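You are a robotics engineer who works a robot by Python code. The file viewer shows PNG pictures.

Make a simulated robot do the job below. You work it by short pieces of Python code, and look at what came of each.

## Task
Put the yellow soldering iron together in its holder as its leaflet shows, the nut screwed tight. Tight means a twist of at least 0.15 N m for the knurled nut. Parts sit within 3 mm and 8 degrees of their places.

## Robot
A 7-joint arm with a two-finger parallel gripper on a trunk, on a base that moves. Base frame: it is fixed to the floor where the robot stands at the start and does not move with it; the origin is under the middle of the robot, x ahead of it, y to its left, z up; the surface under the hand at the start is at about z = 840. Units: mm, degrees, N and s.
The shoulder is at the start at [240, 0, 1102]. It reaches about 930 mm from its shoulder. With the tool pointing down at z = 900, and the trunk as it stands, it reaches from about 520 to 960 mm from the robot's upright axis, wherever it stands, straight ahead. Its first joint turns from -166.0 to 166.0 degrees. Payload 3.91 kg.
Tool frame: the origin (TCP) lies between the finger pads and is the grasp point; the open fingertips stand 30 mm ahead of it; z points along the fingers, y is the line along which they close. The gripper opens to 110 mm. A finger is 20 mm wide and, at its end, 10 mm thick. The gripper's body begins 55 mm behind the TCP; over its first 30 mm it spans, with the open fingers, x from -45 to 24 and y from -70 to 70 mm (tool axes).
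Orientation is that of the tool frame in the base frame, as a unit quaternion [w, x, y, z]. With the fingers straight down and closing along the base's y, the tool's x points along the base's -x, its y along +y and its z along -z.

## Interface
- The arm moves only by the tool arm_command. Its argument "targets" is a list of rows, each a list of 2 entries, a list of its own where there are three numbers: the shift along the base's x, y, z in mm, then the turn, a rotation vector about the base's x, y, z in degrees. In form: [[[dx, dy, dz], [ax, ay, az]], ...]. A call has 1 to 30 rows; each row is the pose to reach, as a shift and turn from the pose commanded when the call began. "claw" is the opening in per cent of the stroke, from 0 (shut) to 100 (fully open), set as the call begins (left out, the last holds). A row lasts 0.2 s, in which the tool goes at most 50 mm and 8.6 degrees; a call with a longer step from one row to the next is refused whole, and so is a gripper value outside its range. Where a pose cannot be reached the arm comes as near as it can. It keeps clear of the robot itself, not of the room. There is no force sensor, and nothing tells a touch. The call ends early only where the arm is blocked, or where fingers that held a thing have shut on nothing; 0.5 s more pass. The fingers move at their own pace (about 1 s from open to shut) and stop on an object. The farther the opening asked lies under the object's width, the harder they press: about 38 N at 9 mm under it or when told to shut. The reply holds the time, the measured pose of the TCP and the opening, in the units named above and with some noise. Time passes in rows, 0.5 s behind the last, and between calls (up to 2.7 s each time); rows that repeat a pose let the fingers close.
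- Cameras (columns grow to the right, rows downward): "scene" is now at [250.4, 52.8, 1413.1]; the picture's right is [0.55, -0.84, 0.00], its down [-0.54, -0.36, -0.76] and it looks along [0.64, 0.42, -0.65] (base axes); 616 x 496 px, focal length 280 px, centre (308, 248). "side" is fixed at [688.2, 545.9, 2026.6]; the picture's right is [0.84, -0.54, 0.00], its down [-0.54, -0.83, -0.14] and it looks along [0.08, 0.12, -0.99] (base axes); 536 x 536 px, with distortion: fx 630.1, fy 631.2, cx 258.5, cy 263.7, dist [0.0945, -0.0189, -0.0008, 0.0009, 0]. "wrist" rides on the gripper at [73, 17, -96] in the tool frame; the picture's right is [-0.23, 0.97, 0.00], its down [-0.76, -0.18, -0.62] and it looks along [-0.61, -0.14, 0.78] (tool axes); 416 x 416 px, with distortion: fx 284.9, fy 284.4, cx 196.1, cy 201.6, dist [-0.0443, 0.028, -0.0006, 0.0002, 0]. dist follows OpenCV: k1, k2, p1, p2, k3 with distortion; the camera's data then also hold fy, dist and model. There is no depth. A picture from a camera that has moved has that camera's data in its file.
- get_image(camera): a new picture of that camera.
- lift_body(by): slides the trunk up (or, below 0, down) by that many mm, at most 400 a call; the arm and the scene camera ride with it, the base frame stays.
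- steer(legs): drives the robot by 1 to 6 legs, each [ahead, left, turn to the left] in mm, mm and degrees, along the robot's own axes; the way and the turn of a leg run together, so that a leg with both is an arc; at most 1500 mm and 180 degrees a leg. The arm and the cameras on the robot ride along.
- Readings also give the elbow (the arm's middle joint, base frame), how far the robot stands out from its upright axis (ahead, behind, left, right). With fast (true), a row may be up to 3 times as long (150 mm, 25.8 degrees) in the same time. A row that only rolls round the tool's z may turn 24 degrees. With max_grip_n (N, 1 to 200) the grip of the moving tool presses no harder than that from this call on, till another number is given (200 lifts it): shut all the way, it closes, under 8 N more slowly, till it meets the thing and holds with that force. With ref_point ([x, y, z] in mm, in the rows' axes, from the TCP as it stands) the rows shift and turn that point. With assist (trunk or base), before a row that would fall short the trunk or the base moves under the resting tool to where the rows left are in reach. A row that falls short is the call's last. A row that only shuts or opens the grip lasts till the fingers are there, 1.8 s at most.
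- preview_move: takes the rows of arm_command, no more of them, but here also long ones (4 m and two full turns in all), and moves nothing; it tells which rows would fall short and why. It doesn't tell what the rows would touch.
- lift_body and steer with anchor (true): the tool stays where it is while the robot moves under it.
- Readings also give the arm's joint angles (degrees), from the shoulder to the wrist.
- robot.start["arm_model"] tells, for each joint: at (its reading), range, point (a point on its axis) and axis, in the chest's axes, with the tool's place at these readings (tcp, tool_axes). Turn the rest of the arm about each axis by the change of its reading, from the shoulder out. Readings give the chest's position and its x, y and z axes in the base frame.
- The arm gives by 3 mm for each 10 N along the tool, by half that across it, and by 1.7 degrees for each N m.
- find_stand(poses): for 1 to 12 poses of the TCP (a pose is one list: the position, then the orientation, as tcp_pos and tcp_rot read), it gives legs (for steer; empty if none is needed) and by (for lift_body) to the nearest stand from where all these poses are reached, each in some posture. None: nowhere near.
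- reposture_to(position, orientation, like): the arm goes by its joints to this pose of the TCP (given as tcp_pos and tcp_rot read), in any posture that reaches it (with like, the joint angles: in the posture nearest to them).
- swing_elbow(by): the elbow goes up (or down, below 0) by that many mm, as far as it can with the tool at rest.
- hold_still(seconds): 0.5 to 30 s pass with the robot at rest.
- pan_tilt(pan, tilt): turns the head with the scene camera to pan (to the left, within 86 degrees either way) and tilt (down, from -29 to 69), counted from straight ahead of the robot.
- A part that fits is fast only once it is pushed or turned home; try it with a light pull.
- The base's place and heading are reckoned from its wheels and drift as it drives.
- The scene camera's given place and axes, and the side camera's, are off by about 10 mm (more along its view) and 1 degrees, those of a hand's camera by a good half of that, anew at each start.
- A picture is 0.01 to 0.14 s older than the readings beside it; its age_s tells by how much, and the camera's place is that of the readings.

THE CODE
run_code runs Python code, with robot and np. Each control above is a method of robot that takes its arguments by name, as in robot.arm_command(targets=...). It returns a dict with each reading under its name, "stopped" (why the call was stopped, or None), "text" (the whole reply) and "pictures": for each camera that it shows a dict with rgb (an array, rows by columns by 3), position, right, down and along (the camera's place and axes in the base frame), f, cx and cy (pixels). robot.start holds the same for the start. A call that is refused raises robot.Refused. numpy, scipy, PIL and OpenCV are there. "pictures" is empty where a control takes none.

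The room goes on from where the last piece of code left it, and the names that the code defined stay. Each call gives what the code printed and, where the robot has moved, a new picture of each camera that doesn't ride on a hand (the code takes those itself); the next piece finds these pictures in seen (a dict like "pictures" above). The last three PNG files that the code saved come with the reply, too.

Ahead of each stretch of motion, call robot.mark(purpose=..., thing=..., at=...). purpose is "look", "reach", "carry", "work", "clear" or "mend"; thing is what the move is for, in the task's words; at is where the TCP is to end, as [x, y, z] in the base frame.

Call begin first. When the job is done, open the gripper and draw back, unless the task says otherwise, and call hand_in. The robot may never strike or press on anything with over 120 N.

Request:
begin()

```text
The code runs in /workdir/runs/start0.
time_s: 0.0
tcp_pos: [634.4, -134.0, 1094.4]
tcp_rot: [0.0, 0.0, 1.0, 0.0]
grip_width: 109.7
joint angles: [74.9, 98.4, -65.1, 112.1, -72.0, 109.4, -137.9]
elbow: [364.0, -332.6, 1170.3]
trunk travel left (down, up): [-617.0, 65.0]
robot x, y, heading: [-2.9, -1.7, -0.0]
stands out: [686.0, 340.0, 340.0, 400.0]
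chest position: [140.7, -0.8, 1102.5]
chest axes: [[1.0, 0.0, 0.0], [0.0, 1.0, 0.0], [0.0, 0.0, 1.0]]
head pan, tilt: [33.3, 40.4]
at 0 s; pictures: scene, side
```

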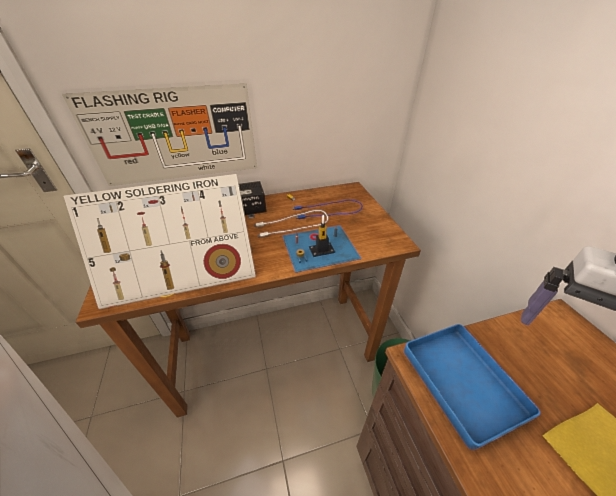

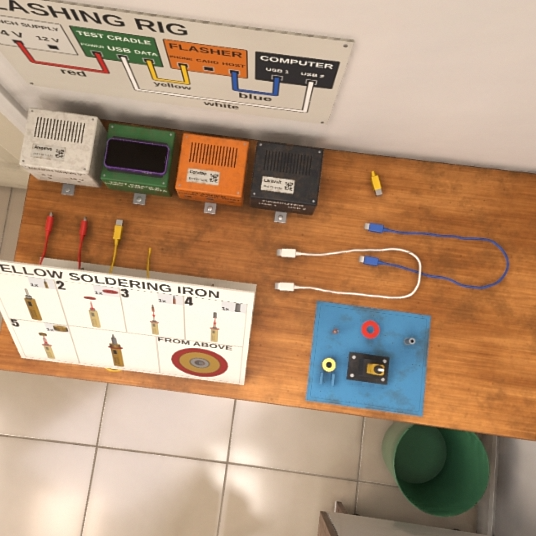

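```python
from PIL import Image
import cv2, json
print(robot.start.keys())
print(robot.start['arm_model'])
print(robot.start['text'])
def sv(rgb,name,box=None,s=3):
    im=Image.fromarray(np.asarray(rgb).astype(np.uint8))
    if box: im=im.crop(box)
    im=im.resize((int(im.width*s),int(im.height*s)),Image.BICUBIC)
    im.save(name)
def avg(cam,n=8):
    ps=[robot.get_image(camera=cam)['pictures'][cam] for i in range(n)]
    p=dict(ps[0]); p['rgb']=np.mean([q['rgb'] for q in ps],axis=0).astype(np.uint8)
    return p
sc0=avg('scene'); sd0=avg('side')
print({k:v for k,v in sc0.items() if k!='rgb'})
print({k:v for k,v in sd0.items() if k!='rgb'})
sv(sc0['rgb'],'a.png',(55,165,275,315),6)
sv(sd0['rgb'],'b.png',(0,250,270,400),5)
sv(sd0['rgb'],'c.png',(295,290,445,425),8)
```

```text
dict_keys(['stopped', 'text', 'time_s', 'tcp_pos', 'tcp_rot', 'grip_width', 'joint angles', 'elbow', 'trunk travel left (down, up)', 'robot x, y, heading', 'stands out', 'chest position', 'chest axes', 'head pan, tilt', 'pictures', 'arm_model'])
{'at': [74.94, 98.4, -65.1, 112.06, -71.99, 109.37, -137.92], 'range': [[-164.0, 164.0], [-66.0, 124.0], [-147.0, 147.0], [2.0, 147.0], [-164.0, 164.0], [-115.0, 115.0], [-172.0, 172.0]], 'point': [[100.0, 0.0, 100.0], [100.0, 0.0, 0.0], [127.8, -103.2, 15.8], [222.9, -333.5, 67.3], [323.4, -288.0, 115.7], [494.8, -133.2, 196.8], [494.8, -133.2, 126.8]], 'axis': [[0.0, 0.0, -1.0], [-0.9656, -0.2599, 0.0], [0.2571, -0.9553, 0.1461], [-0.4411, 0.0185, 0.8973], [0.7004, 0.6323, 0.3312], [-0.6701, 0.7423, -0.0001], [-0.0002, -0.0004, -1.0]], 'slides': [False, False, False, False, False, False, False], 'tcp': [494.8, -133.3, -8.2], 'tool_axes': [[-1.0, 0.0002, 0.0002], [0.0002, 1.0, -0.0004], [-0.0002, -0.0004, -1.0]]}
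time_s: 0.0
tcp_pos: [634.4, -134.0, 1094.4]
tcp_rot: [0.0, 0.0, 1.0, 0.0]
grip_width: 109.7
joint angles: [74.9, 98.4, -65.1, 112.1, -72.0, 109.4, -137.9]
elbow: [364.0, -332.6, 1170.3]
trunk travel left (down, up): [-617.0, 65.0]
robot x, y, heading: [-2.9, -1.7, -0.0]
stands out: [686.0, 340.0, 340.0, 400.0]
chest position: [140.7, -0.8, 1102.5]
chest axes: [[1.0, 0.0, 0.0], [0.0, 1.0, 0.0], [0.0, 0.0, 1.0]]
head pan, tilt: [33.3, 40.4]
{'position': array([ 250.4,   52.8, 1413.1]), 'right': array([ 0.5497, -0.8354,  0.    ]), 'down': array([-0.5416, -0.3564, -0.7613]), 'along': array([ 0.636 ,  0.4185, -0.6484]), 'f': 280.2, 'cx': 308.0, 'cy': 248.0, 'age_s': 0.025}
{'position': array([ 688.2,  545.9, 2026.6]), 'right': array([ 0.8394, -0.5435,  0.    ]), 'down': array([-0.5382, -0.8312, -0.1397]), 'along': array([ 0.0759,  0.1173, -0.9902]), 'f': 630.1, 'cx': 258.5, 'cy': 263.7, 'fy': 631.2, 'dist': array([ 0.0945, -0.0189, -0.0008,  0.0009,  0.    ]), 'model': 'radial', 'age_s': 0.078}
at 0 s; pictures: a.png, b.png, c.png
```

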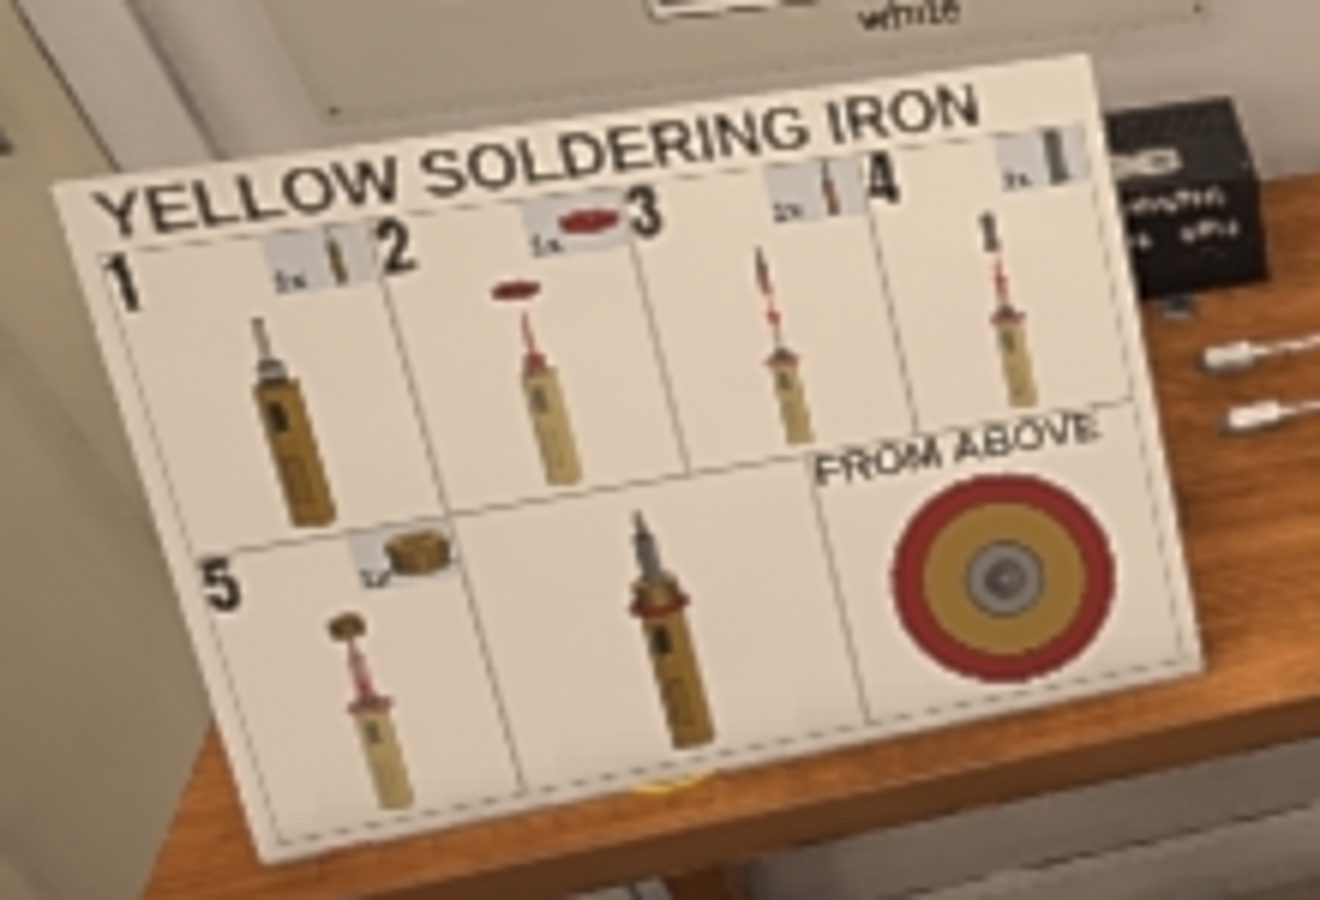

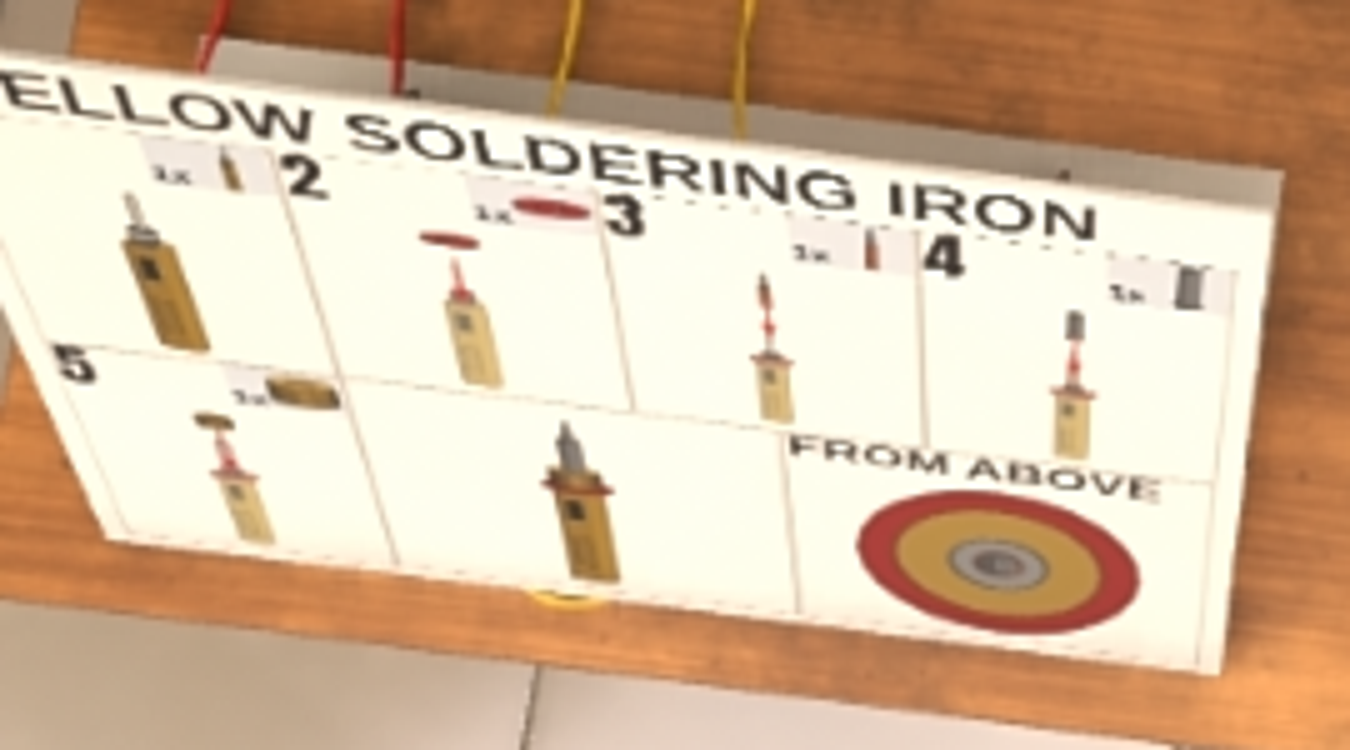

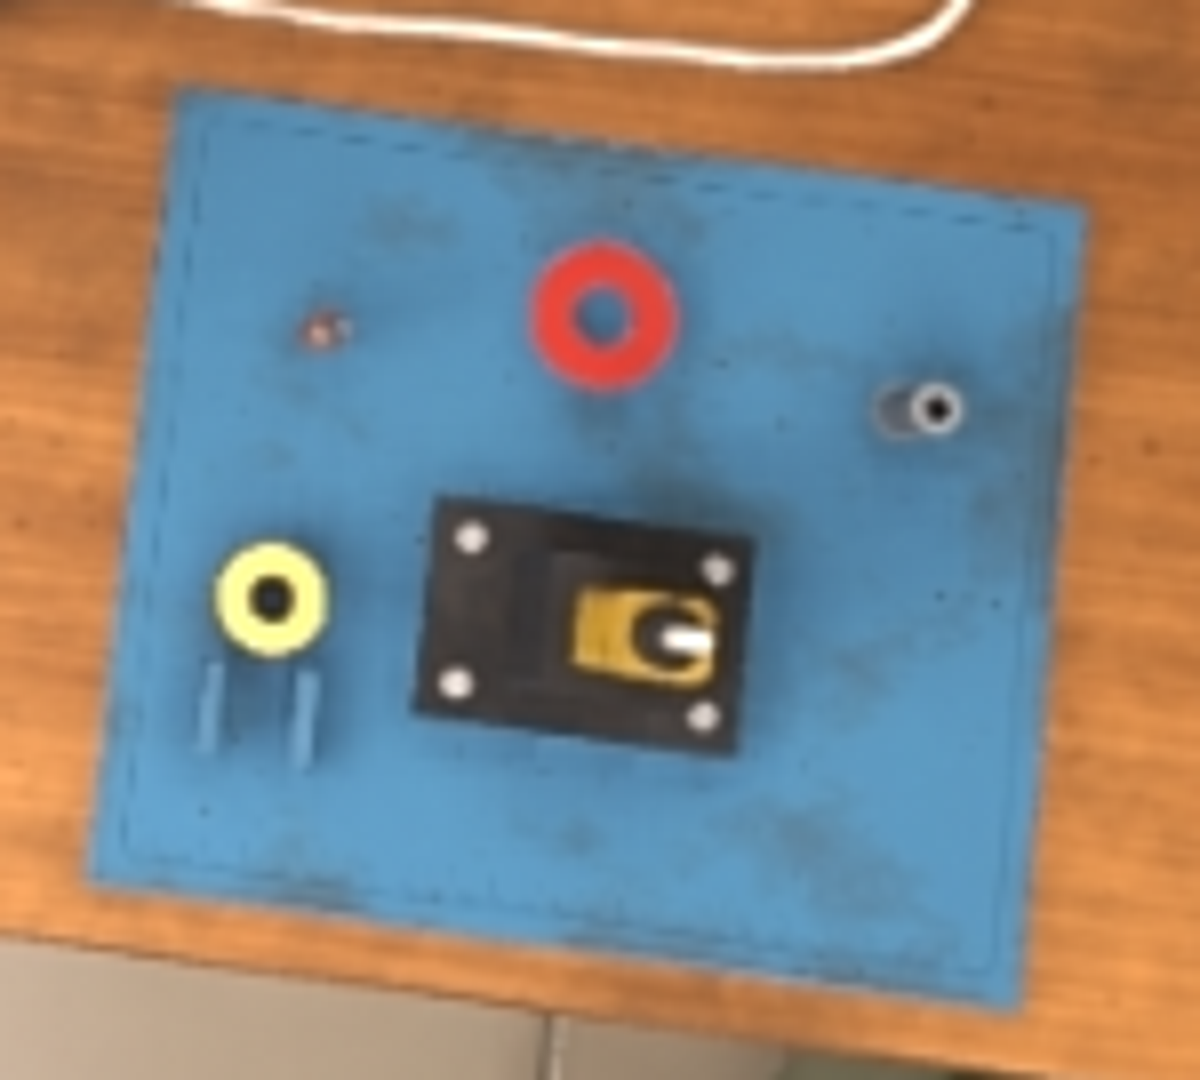

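```python
sv(sc0['rgb'],'a.png',(275,205,375,280),12)
def K_(p):
    return np.array([[p['f'],0,p['cx']],[0,p.get('fy',p['f']),p['cy']],[0,0,1.]]), np.array(p.get('dist',np.zeros(5)),float)
def Rc(p): return np.stack([p['right'],p['down'],p['along']],1)
def ray(p,u,v):
    K,d=K_(p)
    xy=cv2.undistortPoints(np.array([[[u,v]]],float),K,d)[0,0]
    r=Rc(p)@np.array([xy[0],xy[1],1]); return np.array(p['position'],float), r/np.linalg.norm(r)
def onz(p,u,v,z):
    o,r=ray(p,u,v); return o+r*(z-o[2])/r[2]
def proj(p,X):
    K,d=K_(p); X=np.atleast_2d(np.array(X,float))
    c=(X-p['position'])@Rc(p)
    return cv2.projectPoints(c,np.zeros(3),np.zeros(3),K,d)[0][:,0]
def tri(obs):
    A=np.zeros((3,3));b=np.zeros(3);rs=[]
    for p,u,v in obs:
        o,r=ray(p,u,v);M=np.eye(3)-np.outer(r,r);A+=M;b+=M@o;rs.append((o,M))
    X=np.linalg.solve(A,b)
    return X,[round(float(np.linalg.norm(M@(X-o))),2) for o,M in rs]
np.set_printoptions(precision=2,suppress=True,linewidth=160)
w0=avg('wrist',4); sv(w0['rgb'],'b.png',None,2)
print({k:v for k,v in w0.items() if k!='rgb'})
sv(sc0['rgb'],'c.png',None,2)
```

```text
{'position': array([ 562.6, -115.5, 1189.7]), 'right': array([0.23, 0.97, 0.  ]), 'down': array([ 0.76, -0.18,  0.62]), 'along': array([ 0.61, -0.14, -0.78]), 'f': 284.9, 'cx': 196.1, 'cy': 201.6, 'fy': 284.4, 'dist': array([-0.04,  0.03, -0.  ,  0.  ,  0.  ]), 'model': 'radial', 'age_s': 0.026}
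at 0 s; pictures: a.png, b.png, c.png
```

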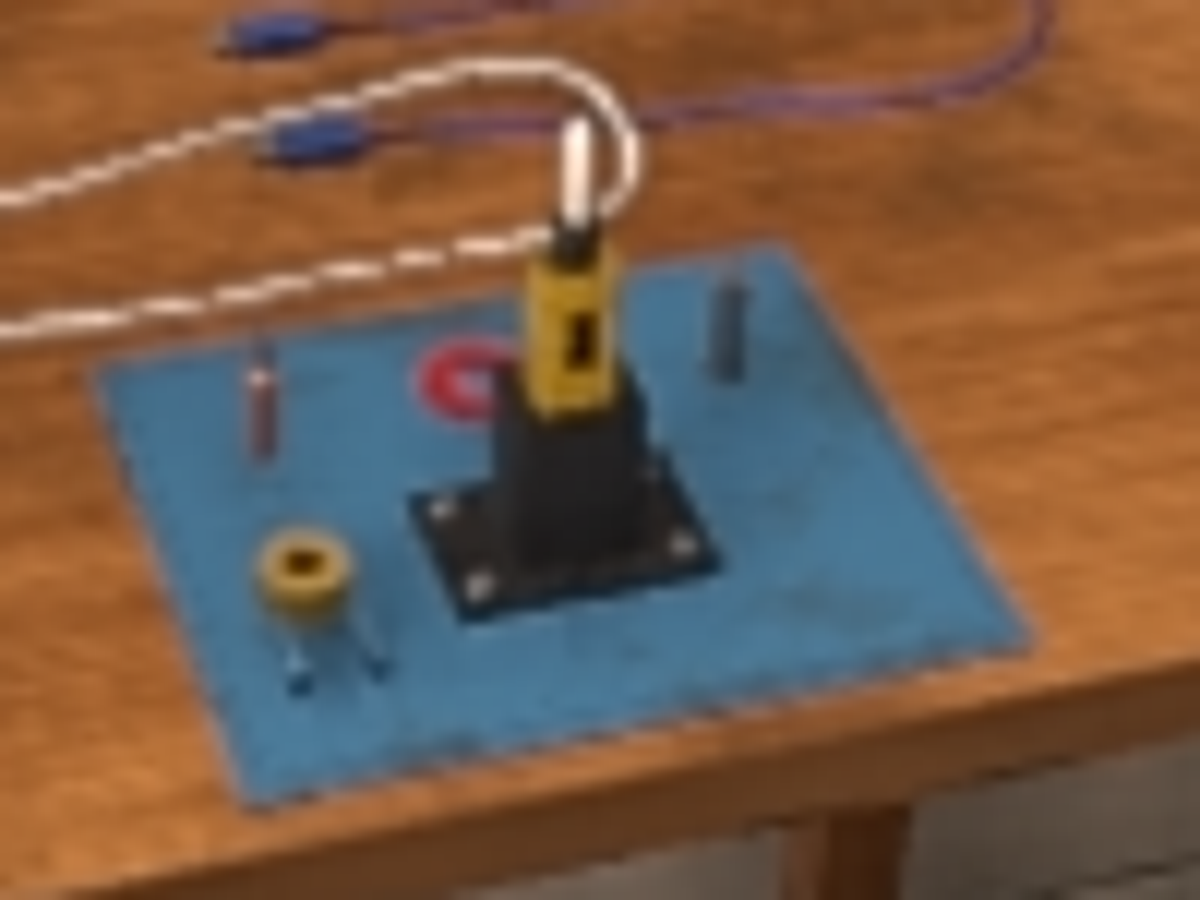

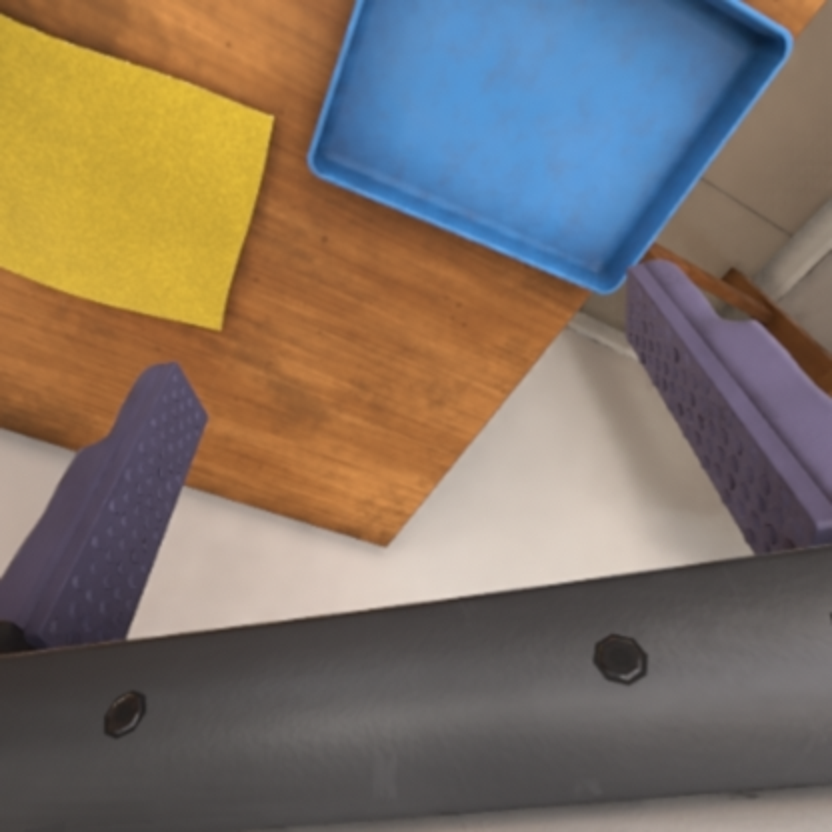

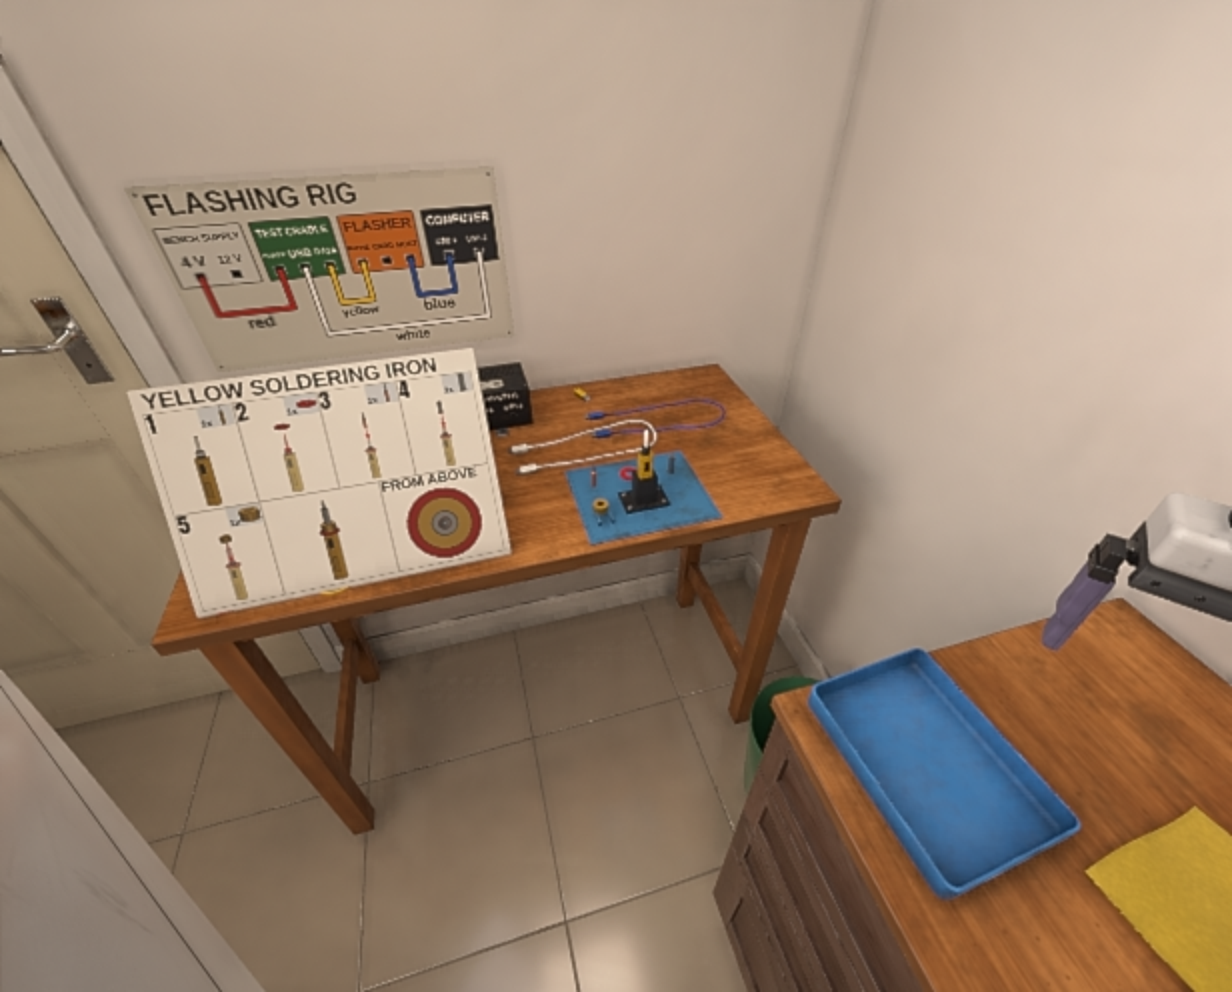

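```python
def S(x,y): return (sc0,275+x/12,205+y/12)
def D(x,y): return (sd0,295+x/8-.5,290+y/8-.5)
pts={'matFL':(S(245,808),D(87,882)),'matFR':(S(1037,642),D(1020,1012)),'matBL':(S(90,372),D(178,88)),'matBR':(S(782,243),D(1090,208)),
'nut':(S(303,560),D(272,598)),'ring':(S(478,380),D(604,316)),'sleeve_top':(S(733,282),D(937,408)),'sleeve_bot':(S(727,374),D(900,410)),'tip_bot':(S(263,455),D(318,331)),'tip_top':(S(260,335),D(342,328)),
'heater':(S(577,120),D(700,640)),'screwFL':(S(480,585),D(456,683)),'screwFR':(S(684,544),D(703,716)),'screwBL':(S(443,510),D(471,537))}
for k,o in pts.items(): print(k,*tri(o))
for n,(u,v) in {'tFL':(154,642),'tFR':(840,501),'tBR':(718,365)}.items(): print(n,onz(sc0,u/2,v/2,760))
for n,(u,v) in {'cabL':(775,697),'cabL2':(935,990),'cabB':(1120,600)}.items(): print(n,onz(sc0,u/2,v/2,840))
for n,(u,v) in {'cabfoot':(715,890),'legFL':(362,830),'legFR':(740,720),'legBR':(686,605),'wallc':(750,580),'wall2':(380,660),'left1':(275,990),'left2':(0,670)}.items(): print(n,onz(sc0,u/2,v/2,0))
for z in (0,400,800,1200): print(z,onz(sc0,275/2,990/2,z),onz(sc0,0,670/2,z))
```

```text
matFL [721.04 418.35 808.87] [8.88, 8.88]
matFR [885.85 277.27 810.35] [7.67, 7.67]
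matBL [843.98 561.87 805.87] [9.49, 9.49]
matBR [1008.86  420.27  809.  ] [8.14, 8.14]
nut [793.18 450.16 823.57] [8.99, 8.99]
ring [897.75 461.14 810.97] [9.14, 9.14]
sleeve_top [944.64 404.36 840.26] [8.39, 8.39]
sleeve_bot [944.44 404.45 806.97] [8.98, 8.98]
tip_bot [838.85 495.48 807.95] [8.8, 8.8]
tip_top [838.62 494.73 851.12] [8.61, 8.61]
heater [852.38 404.35 947.05] [7.69, 7.69]
screwFL [818.74 410.   815.36] [8.55, 8.55]
screwFR [862.78 372.44 815.83] [8.5, 8.5]
screwBL [841.05 436.   813.72] [8.5, 8.5]
tFL [282.58 835.19 760.  ]
tFR [1098.57  133.94  760.  ]
tBR [1448.01  538.36  760.  ]
cabL [622.14  86.16 840.  ]
cabL2 [ 455.18 -108.43  840.  ]
cabB [ 997.81 -236.74  840.  ]
cabfoot [671.03  77.09   0.  ]
legFL [332.53 802.51   0.  ]
legFR [1053.06  188.06    0.  ]
legBR [1313.71  487.17    0.  ]
wallc [1522.19  359.18    0.  ]
wall2 [ 649.43 1133.09    0.  ]
left1 [ 62.   708.93   0.  ]
left2 [  32.55 2011.07    0.  ]
0 [ 62.   708.93   0.  ] [  32.55 2011.07    0.  ]
400 [115.33 523.2  400.  ] [  94.22 1456.75  400.  ]
800 [168.66 337.47 800.  ] [155.88 902.43 800.  ]
1200 [ 221.99  151.75 1200.  ] [ 217.55  348.11 1200.  ]
at 0 s; pictures: none, as the robot has not moved
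```

```python
from scipy.spatial.transform import Rotation as Rot
def Rdown(az):
    a=np.radians(az); x=np.array([np.cos(a),np.sin(a),0]); z=np.array([0,0,-1.]); return np.stack([x,np.cross(z,x),z],1)
def q_of(R):
    q=Rot.from_matrix(R).as_quat(); return [float(q[3]),float(q[0]),float(q[1]),float(q[2])]
def R_of(q): return Rot.from_quat([q[1],q[2],q[3],q[0]]).as_matrix()
poses=[[898,461,839]+q_of(Rdown(50)),[944,404,850]+q_of(Rdown(50)),[839,495,850]+q_of(Rdown(50)),[793,450,842]+q_of(Rdown(140)),[852,404,1020]+q_of(Rdown(50))]
print(robot.find_stand(poses=poses))
print('leaflet TR',tri([(sc0,236,174),(sd0,256,284)]),'BR',tri([(sc0,255.5,276.5),(sd0,244,384)]))
print('cab corner',tri([(sc0,387,349),(sd0,319,511)]))
r=robot.get_image(camera='wrist'); print(r.keys()); print(r['text'])
np.set_printoptions(precision=4)
for i in range(5):
    r=robot.get_image(camera='wrist'); p=r['pictures']['wrist']; print(p['position'],p['right'],p['along'],r.get('tcp_pos'),r.get('tcp_rot'))
np.set_printoptions(precision=2)
```

```text
{'stopped': None, 'text': 'legs: [[150.0, 225.0, 0.0]]\nby: 0.0', 'legs': [[150.0, 225.0, 0.0]], 'by': 0.0, 'pictures': {}}
leaflet TR (array([ 747.43,  630.94, 1060.72]), [7.49, 7.49]) BR (array([640.33, 506.09, 810.83]), [9.1, 9.1])
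cab corner (array([651.2 , 158.94, 732.26]), [74.39, 74.39])
dict_keys(['stopped', 'text', 'taken', 'pictures'])
taken
[ 562.6 -115.5 1189.7] [0.2274 0.9738 0.0004] [ 0.6066 -0.1413 -0.7823] None None
[ 562.6 -115.5 1189.7] [0.2274 0.9738 0.0004] [ 0.6066 -0.1413 -0.7823] None None
[ 562.6 -115.5 1189.7] [0.2274 0.9738 0.0004] [ 0.6066 -0.1413 -0.7823] None None
[ 562.6 -115.5 1189.7] [0.2274 0.9738 0.0004] [ 0.6066 -0.1413 -0.7823] None None
[ 562.6 -115.5 1189.7] [0.2274 0.9738 0.0004] [ 0.6066 -0.1413 -0.7823] None None
at 0 s; pictures: scene, side
```

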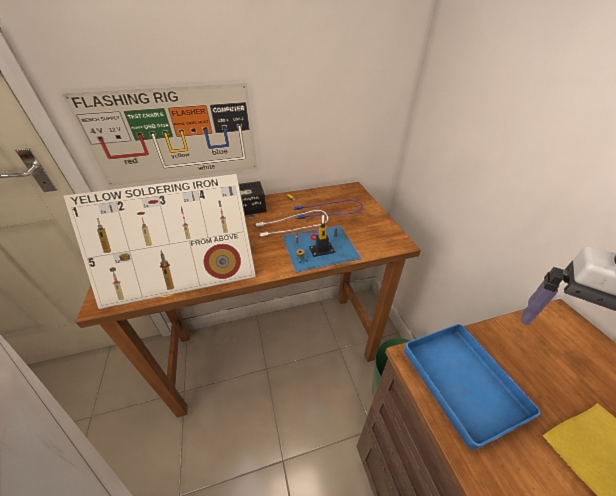

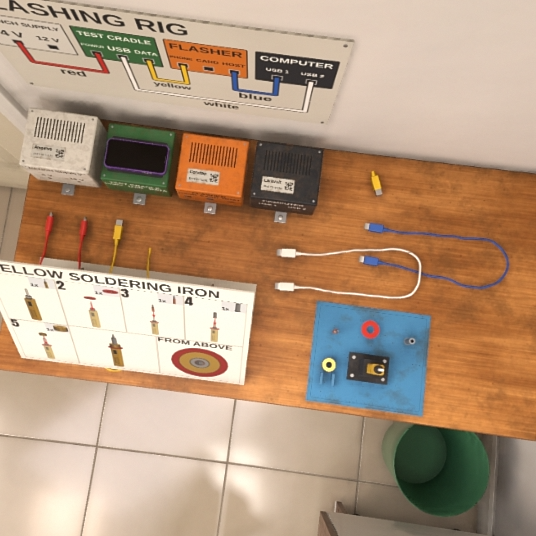

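```python
robot.mark(purpose='reach',thing='red ring of the soldering iron',at=[784,91,1094])
r=robot.steer(legs=[[150,225,0]])
print(r['text'])
sc1=avg('scene'); sd1=avg('side'); w1=avg('wrist',4)
sv(sc1['rgb'],'a.png',None,2); sv(w1['rgb'],'b.png',None,2)
```

```text
time_s: 2.2
tcp_pos: [785.7, 87.5, 1093.4]
tcp_rot: [-0.001, 0.002, 1.0, -0.002]
grip_width: 109.7
joint angles: [74.9, 98.4, -65.1, 112.1, -72.0, 109.4, -137.9]
elbow: [511.6, -114.7, 1167.1]
trunk travel left (down, up): [-617.0, 65.0]
robot x, y, heading: [148.3, 223.4, -0.2]
stands out: [687.0, 340.0, 340.0, 400.0]
chest position: [290.4, 222.4, 1102.6]
chest axes: [[1.0, -0.0032, -0.0005], [0.0032, 1.0, -0.001], [0.0005, 0.001, 1.0]]
head pan, tilt: [33.3, 40.4]
at 2 s; pictures: scene, side, a.png, b.png
```

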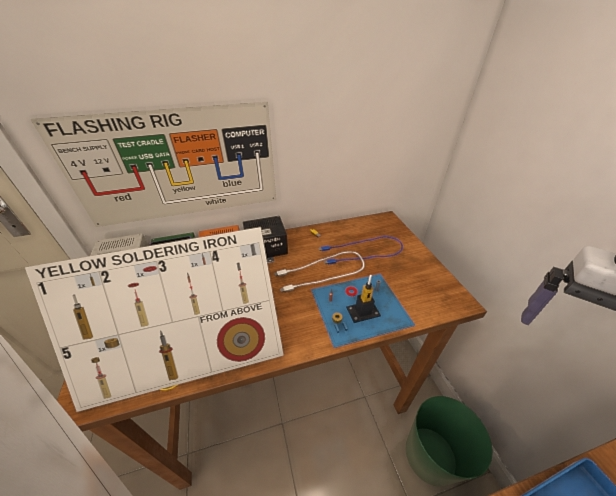

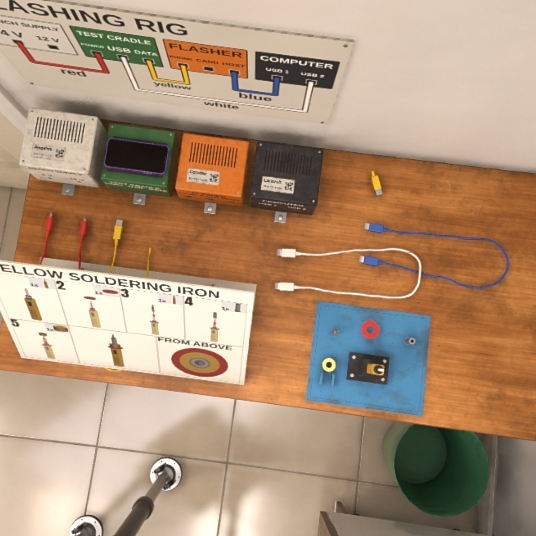

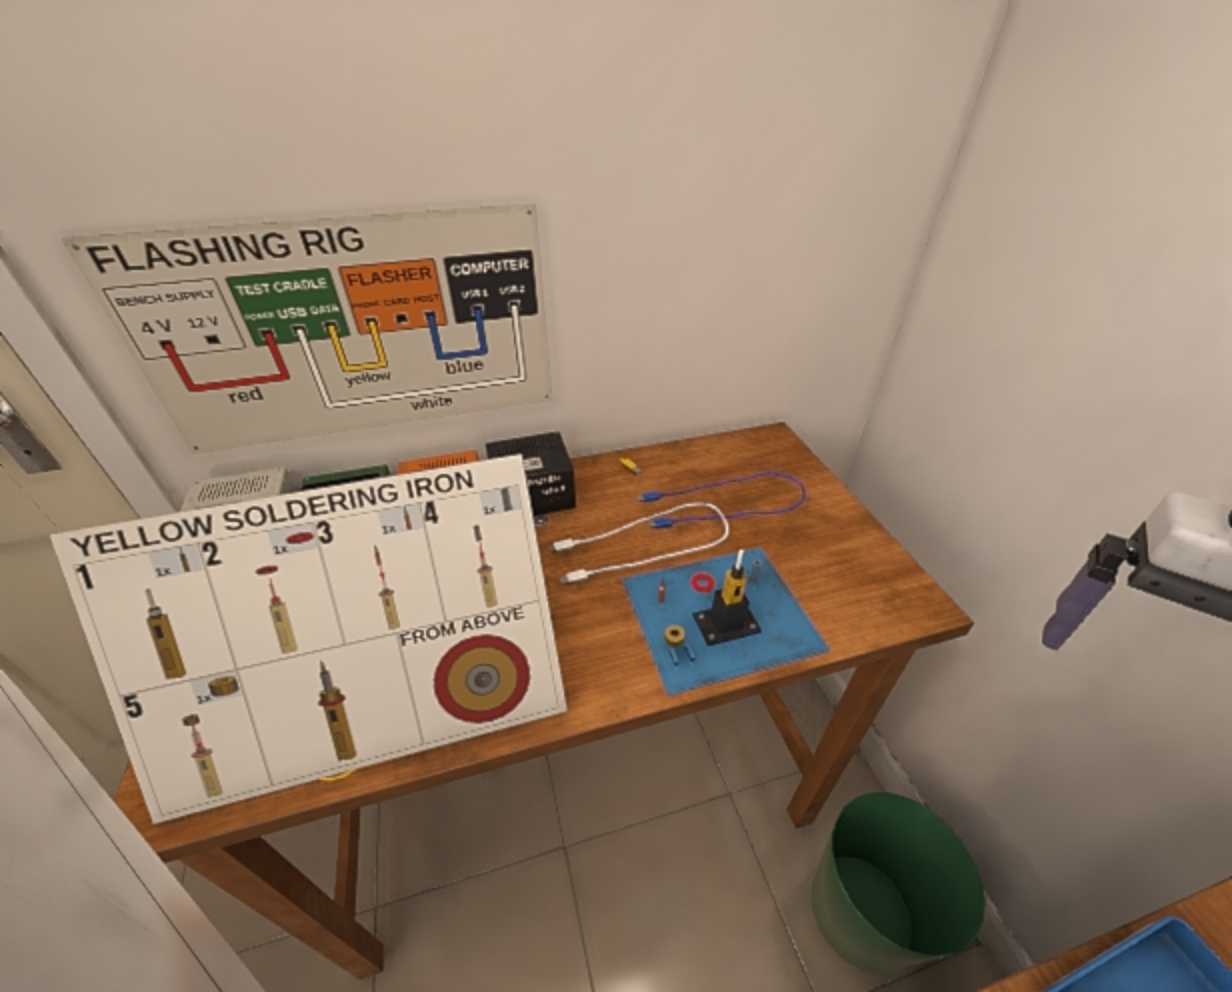

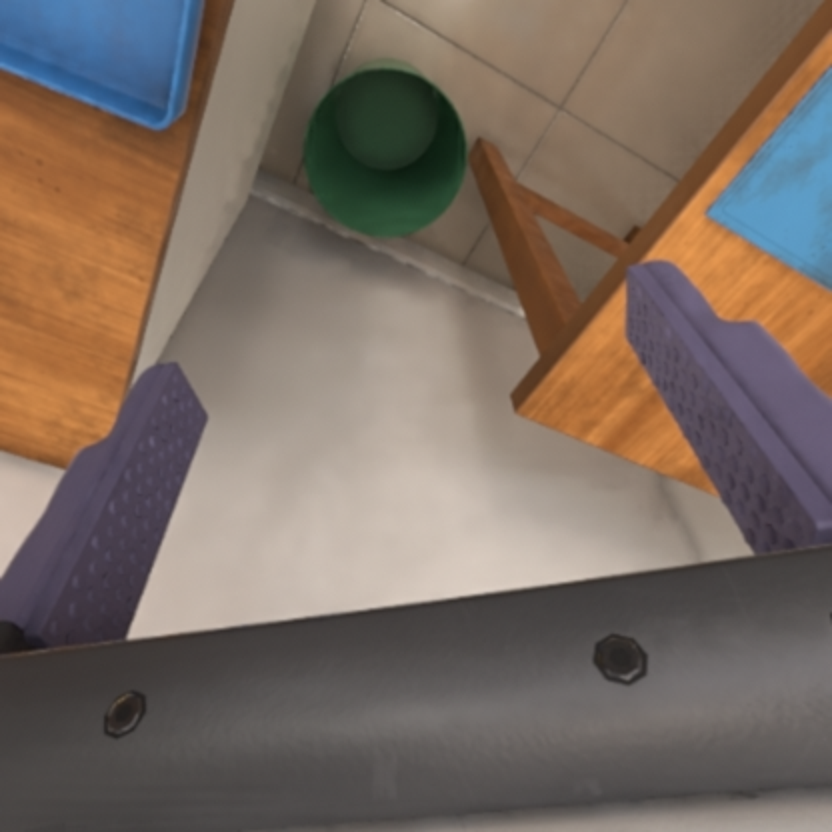

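```python
sv(sc1['rgb'],'a.png',(20,220,290,420),5)
sv(sc1['rgb'],'b.png',(305,265,420,352),11)
sv(sc1['rgb'],'c.png',(510,235,616,335),9)
print(w1['position'],w1['right'],w1['along'])
print(r['tcp_pos'],r['tcp_rot'])
```

```text
[ 711.7  105.3 1190. ] [ 0.23  0.97 -0.  ] [ 0.61 -0.15 -0.78]
[785.7, 87.5, 1093.4] [-0.001, 0.002, 1.0, -0.002]
at 2 s; pictures: a.png, b.png, c.png
```

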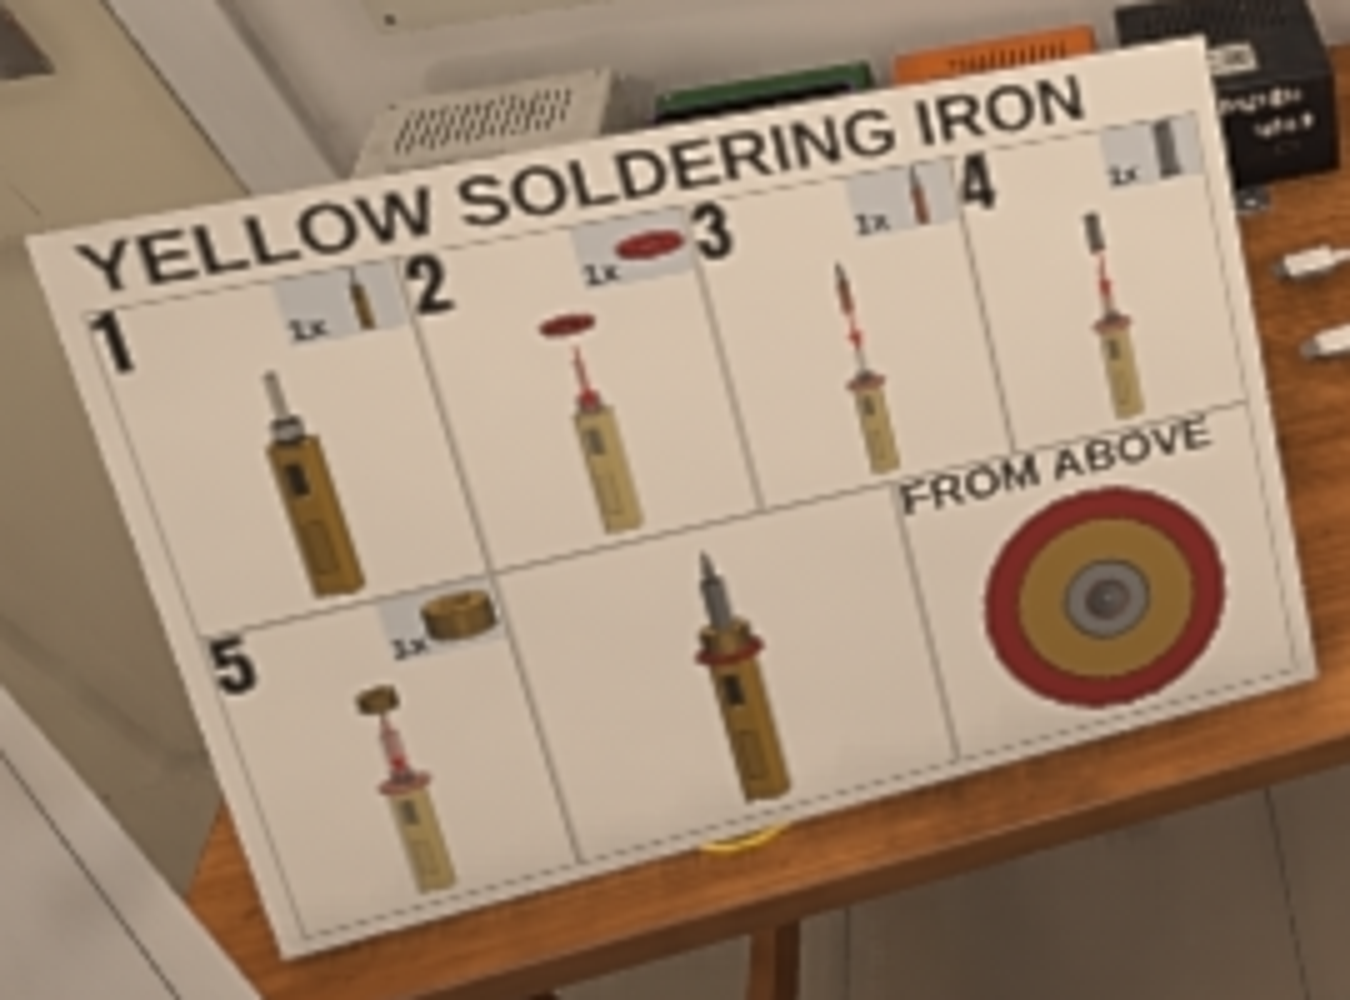

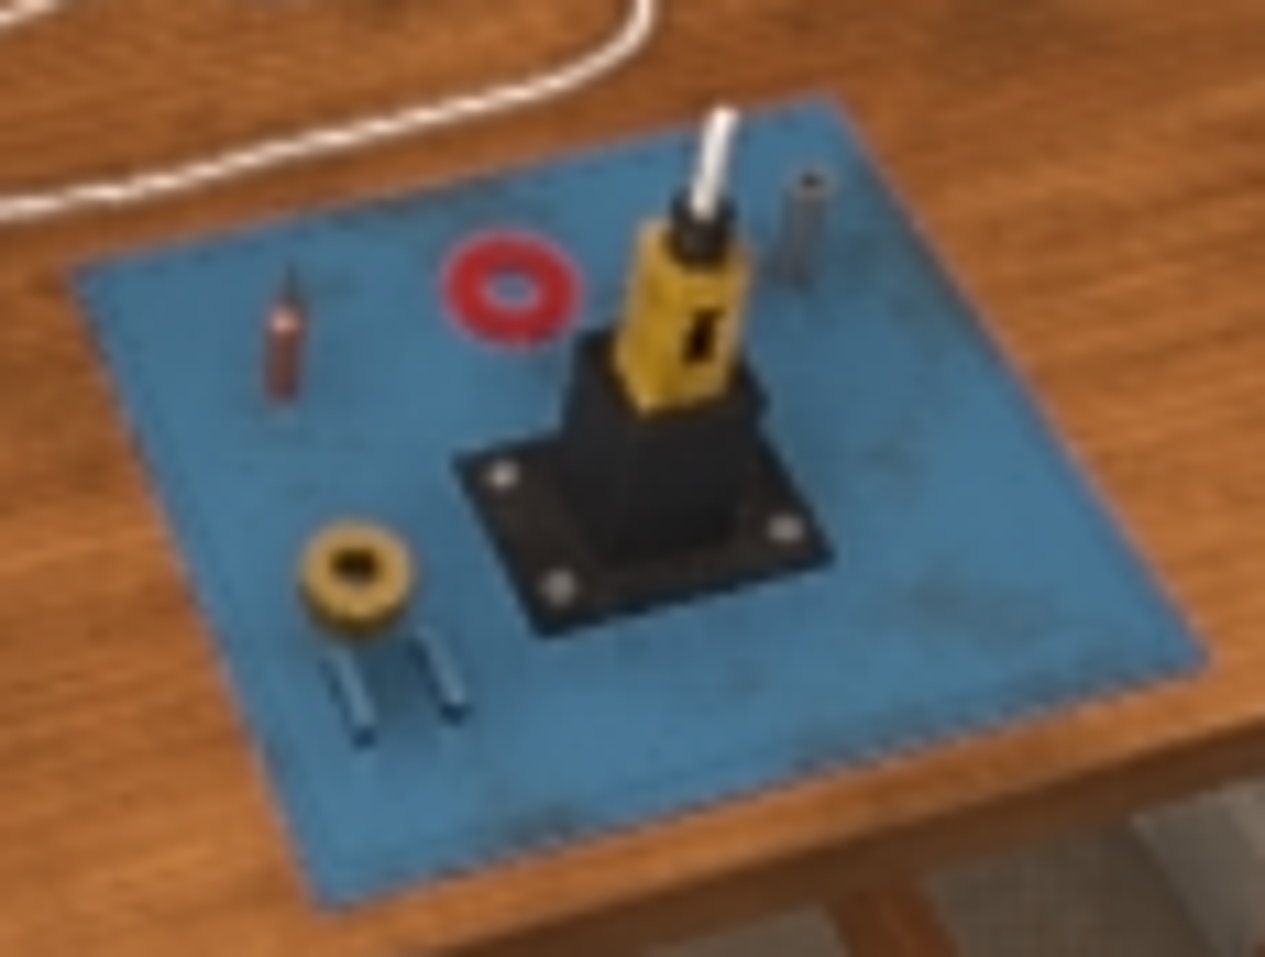

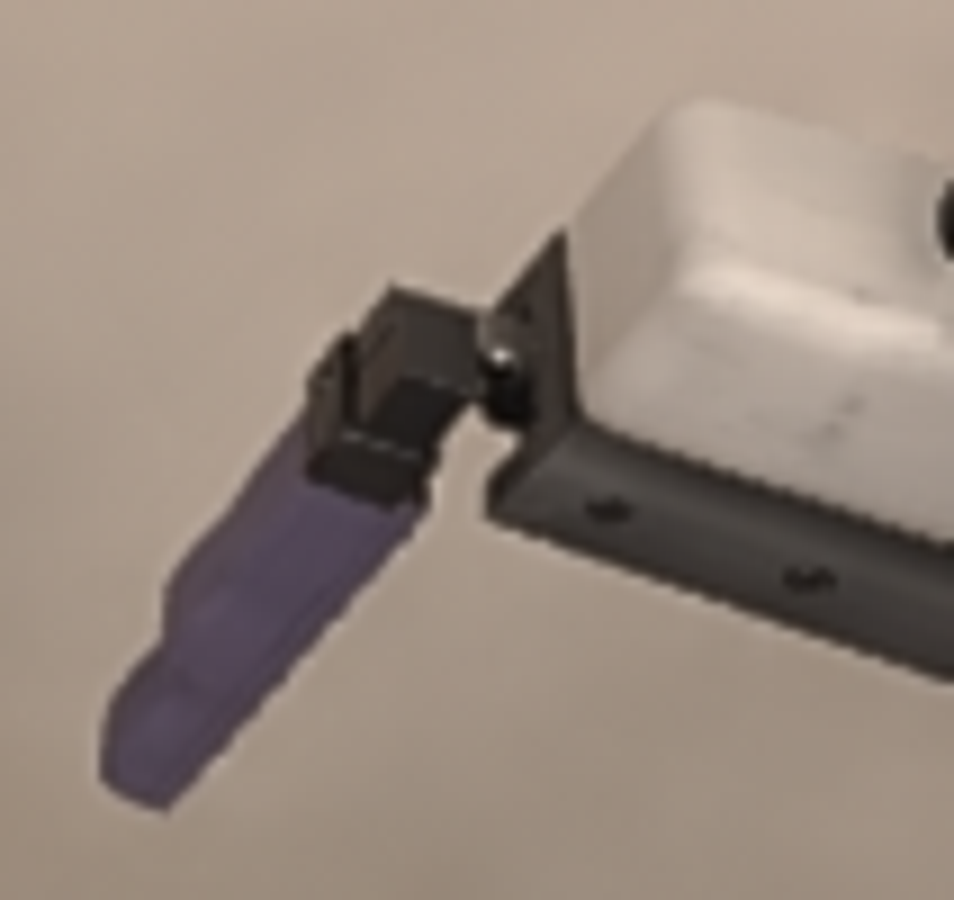

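```python
cmd={'p':np.array([785.0,88.0,1093.8]),'R':Rdown(179.8)}
LOG=[];V=[]
def az_now(): return np.degrees(np.arctan2(cmd['R'][1,0],cmd['R'][0,0]))
def plan(way,step=40,astep=8,ease=True,minrows=1):
    # way: list of (pos, total yaw change since call start)
    P=[cmd['p']]+[np.array(w[0],float) for w in way]; A=[0]+[w[1] for w in way]
    st=step if isinstance(step,(list,tuple)) else [step]*len(way)
    c=np.cumsum([0]+[max(np.linalg.norm(P[i+1]-P[i])/st[i],abs(A[i+1]-A[i])/astep,1e-6) for i in range(len(way))])
    T=c[-1]
    if ease and T>2:
        n=int(np.ceil(T+1)); w=np.ones(n); w[0]=w[-1]=.5
    else: n=max(minrows,int(np.ceil(T-1e-4))); w=np.ones(n)
    s=np.cumsum(w)/w.sum()*T
    P=np.array(P)
    return [[[float(np.interp(t,c,P[:,k])-P[0,k]) for k in range(3)],[0.,0.,float(np.interp(t,c,A))]] for t in s]
def run(rows,**kw):
    r=robot.arm_command(targets=rows,**kw)
    cmd['p']=cmd['p']+np.array(rows[-1][0]); cmd['R']=Rot.from_rotvec(np.radians(rows[-1][1])).as_matrix()@cmd['R']
    LOG.append((cmd['p'].copy(),cmd['R'].copy(),{k:v for k,v in r.items() if k!='pictures'}))
    e=np.degrees(Rot.from_matrix(R_of(r['tcp_rot'])@cmd['R'].T).as_rotvec())
    print('t',r['time_s'],'cmd',cmd['p'],'az %.1f'%az_now(),'read-cmd',np.array(r['tcp_pos'])-cmd['p'],e,'w',r['grip_width'],'q',r['joint angles'],'chest z',r['chest position'][2],'STOP' if r['stopped'] else '',r['stopped'] or '')
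    if r['stopped']: print(r['text'])
    return r
def go(way,step=40,astep=8,ease=True,**kw): return run(plan(way,step,astep,ease),**kw)
def snap(name=None,n=6,s=2.5):
    p=avg('wrist',n); p['cp']=cmd['p'].copy(); p['cR']=cmd['R'].copy(); p['r']=LOG[-1][2]; V.append(p)
    if name: sv(p['rgb'],name,None,s)
    print('view',len(V)-1,'cam in cmd tool',cmd['R'].T@(p['position']-cmd['p']))
    return p
rows=plan([([800,420,1040],-15),([850,470,1025],-70),([898,461,1005],-130)])
print(len(rows),robot.preview_move(targets=rows)['text'])
robot.mark(purpose='reach',thing='red ring',at=[898,461,840])
go([([800,420,1040],-15)],step=48,claw=80)
snap('a.png'); scA=avg('scene'); sdA=avg('side')
```

```text
24 every row is in reach
t 5.1 cmd [ 800.  420. 1040.] az 164.8 read-cmd [ 0.6 -1.5 -0.2] [-0.21  0.14  0.14] w 87.9 q [31.4, 108.5, -81.6, 108.4, -69.6, 91.9, -86.5] chest z 1103.1  
view 0 cam in cmd tool [ 72.51  15.53 -96.  ]
at 5 s; pictures: scene, side, a.png
```

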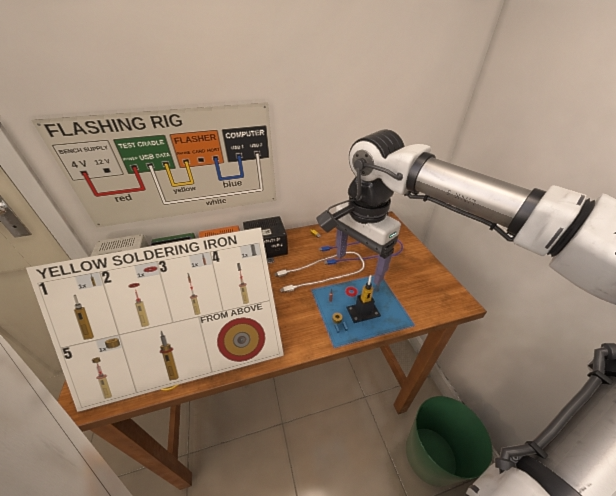

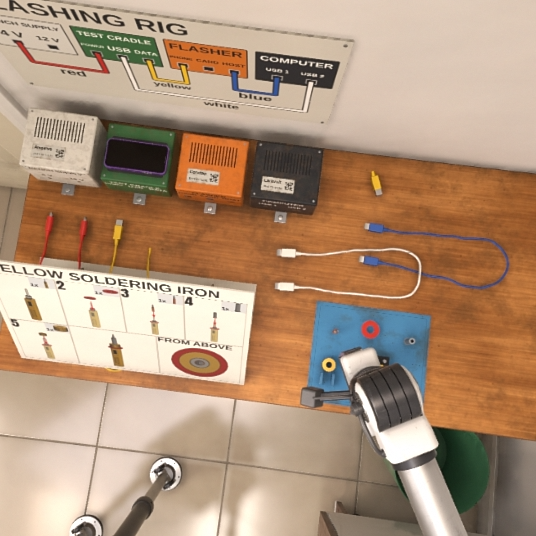

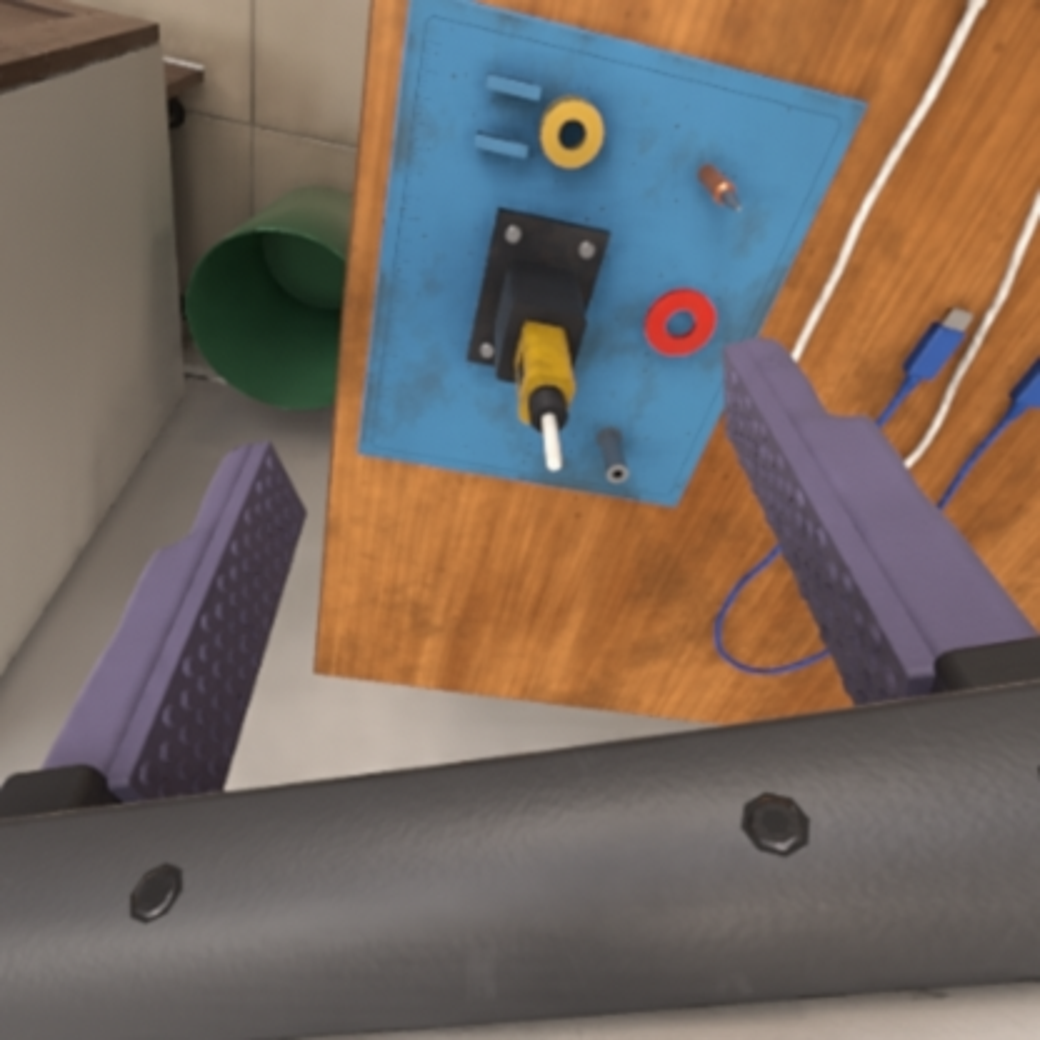

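```python
go([([850,462,1022],-55)],claw=65)
snap('a.png'); scB=avg('scene'); sdB=avg('side')
go([([898,461,1000],-59)],claw=50)
snap('b.png'); scC=avg('scene'); sdC=avg('side')
im=Image.new('RGB',(1500,900))
for i,p in enumerate((scA,scB,scC)): im.paste(Image.fromarray(p['rgb']).crop((305,140,405,320)).resize((500,900),Image.BICUBIC),(i*500,0))
im.save('c.png')
```

```text
t 7.1 cmd [ 850.  462. 1022.] az 109.8 read-cmd [-1.2 -2.7 -0.9] [-0.03  0.16 -0.26] w 71.8 q [22.4, 109.3, -88.9, 96.2, -70.5, 89.0, -35.9] chest z 1102.9  
view 1 cam in cmd tool [ 71.04  17.29 -94.6 ]
t 9.3 cmd [ 898.  461. 1000.] az 50.8 read-cmd [-0.3 -0.4 -0.4] [ 0.21  0.1  -0.23] w 55.0 q [19.1, 108.3, -94.1, 87.1, -71.3, 87.0, 16.1] chest z 1103.0  
view 2 cam in cmd tool [ 72.01  18.05 -94.8 ]
at 9 s; pictures: scene, side, a.png, b.png, c.png
```

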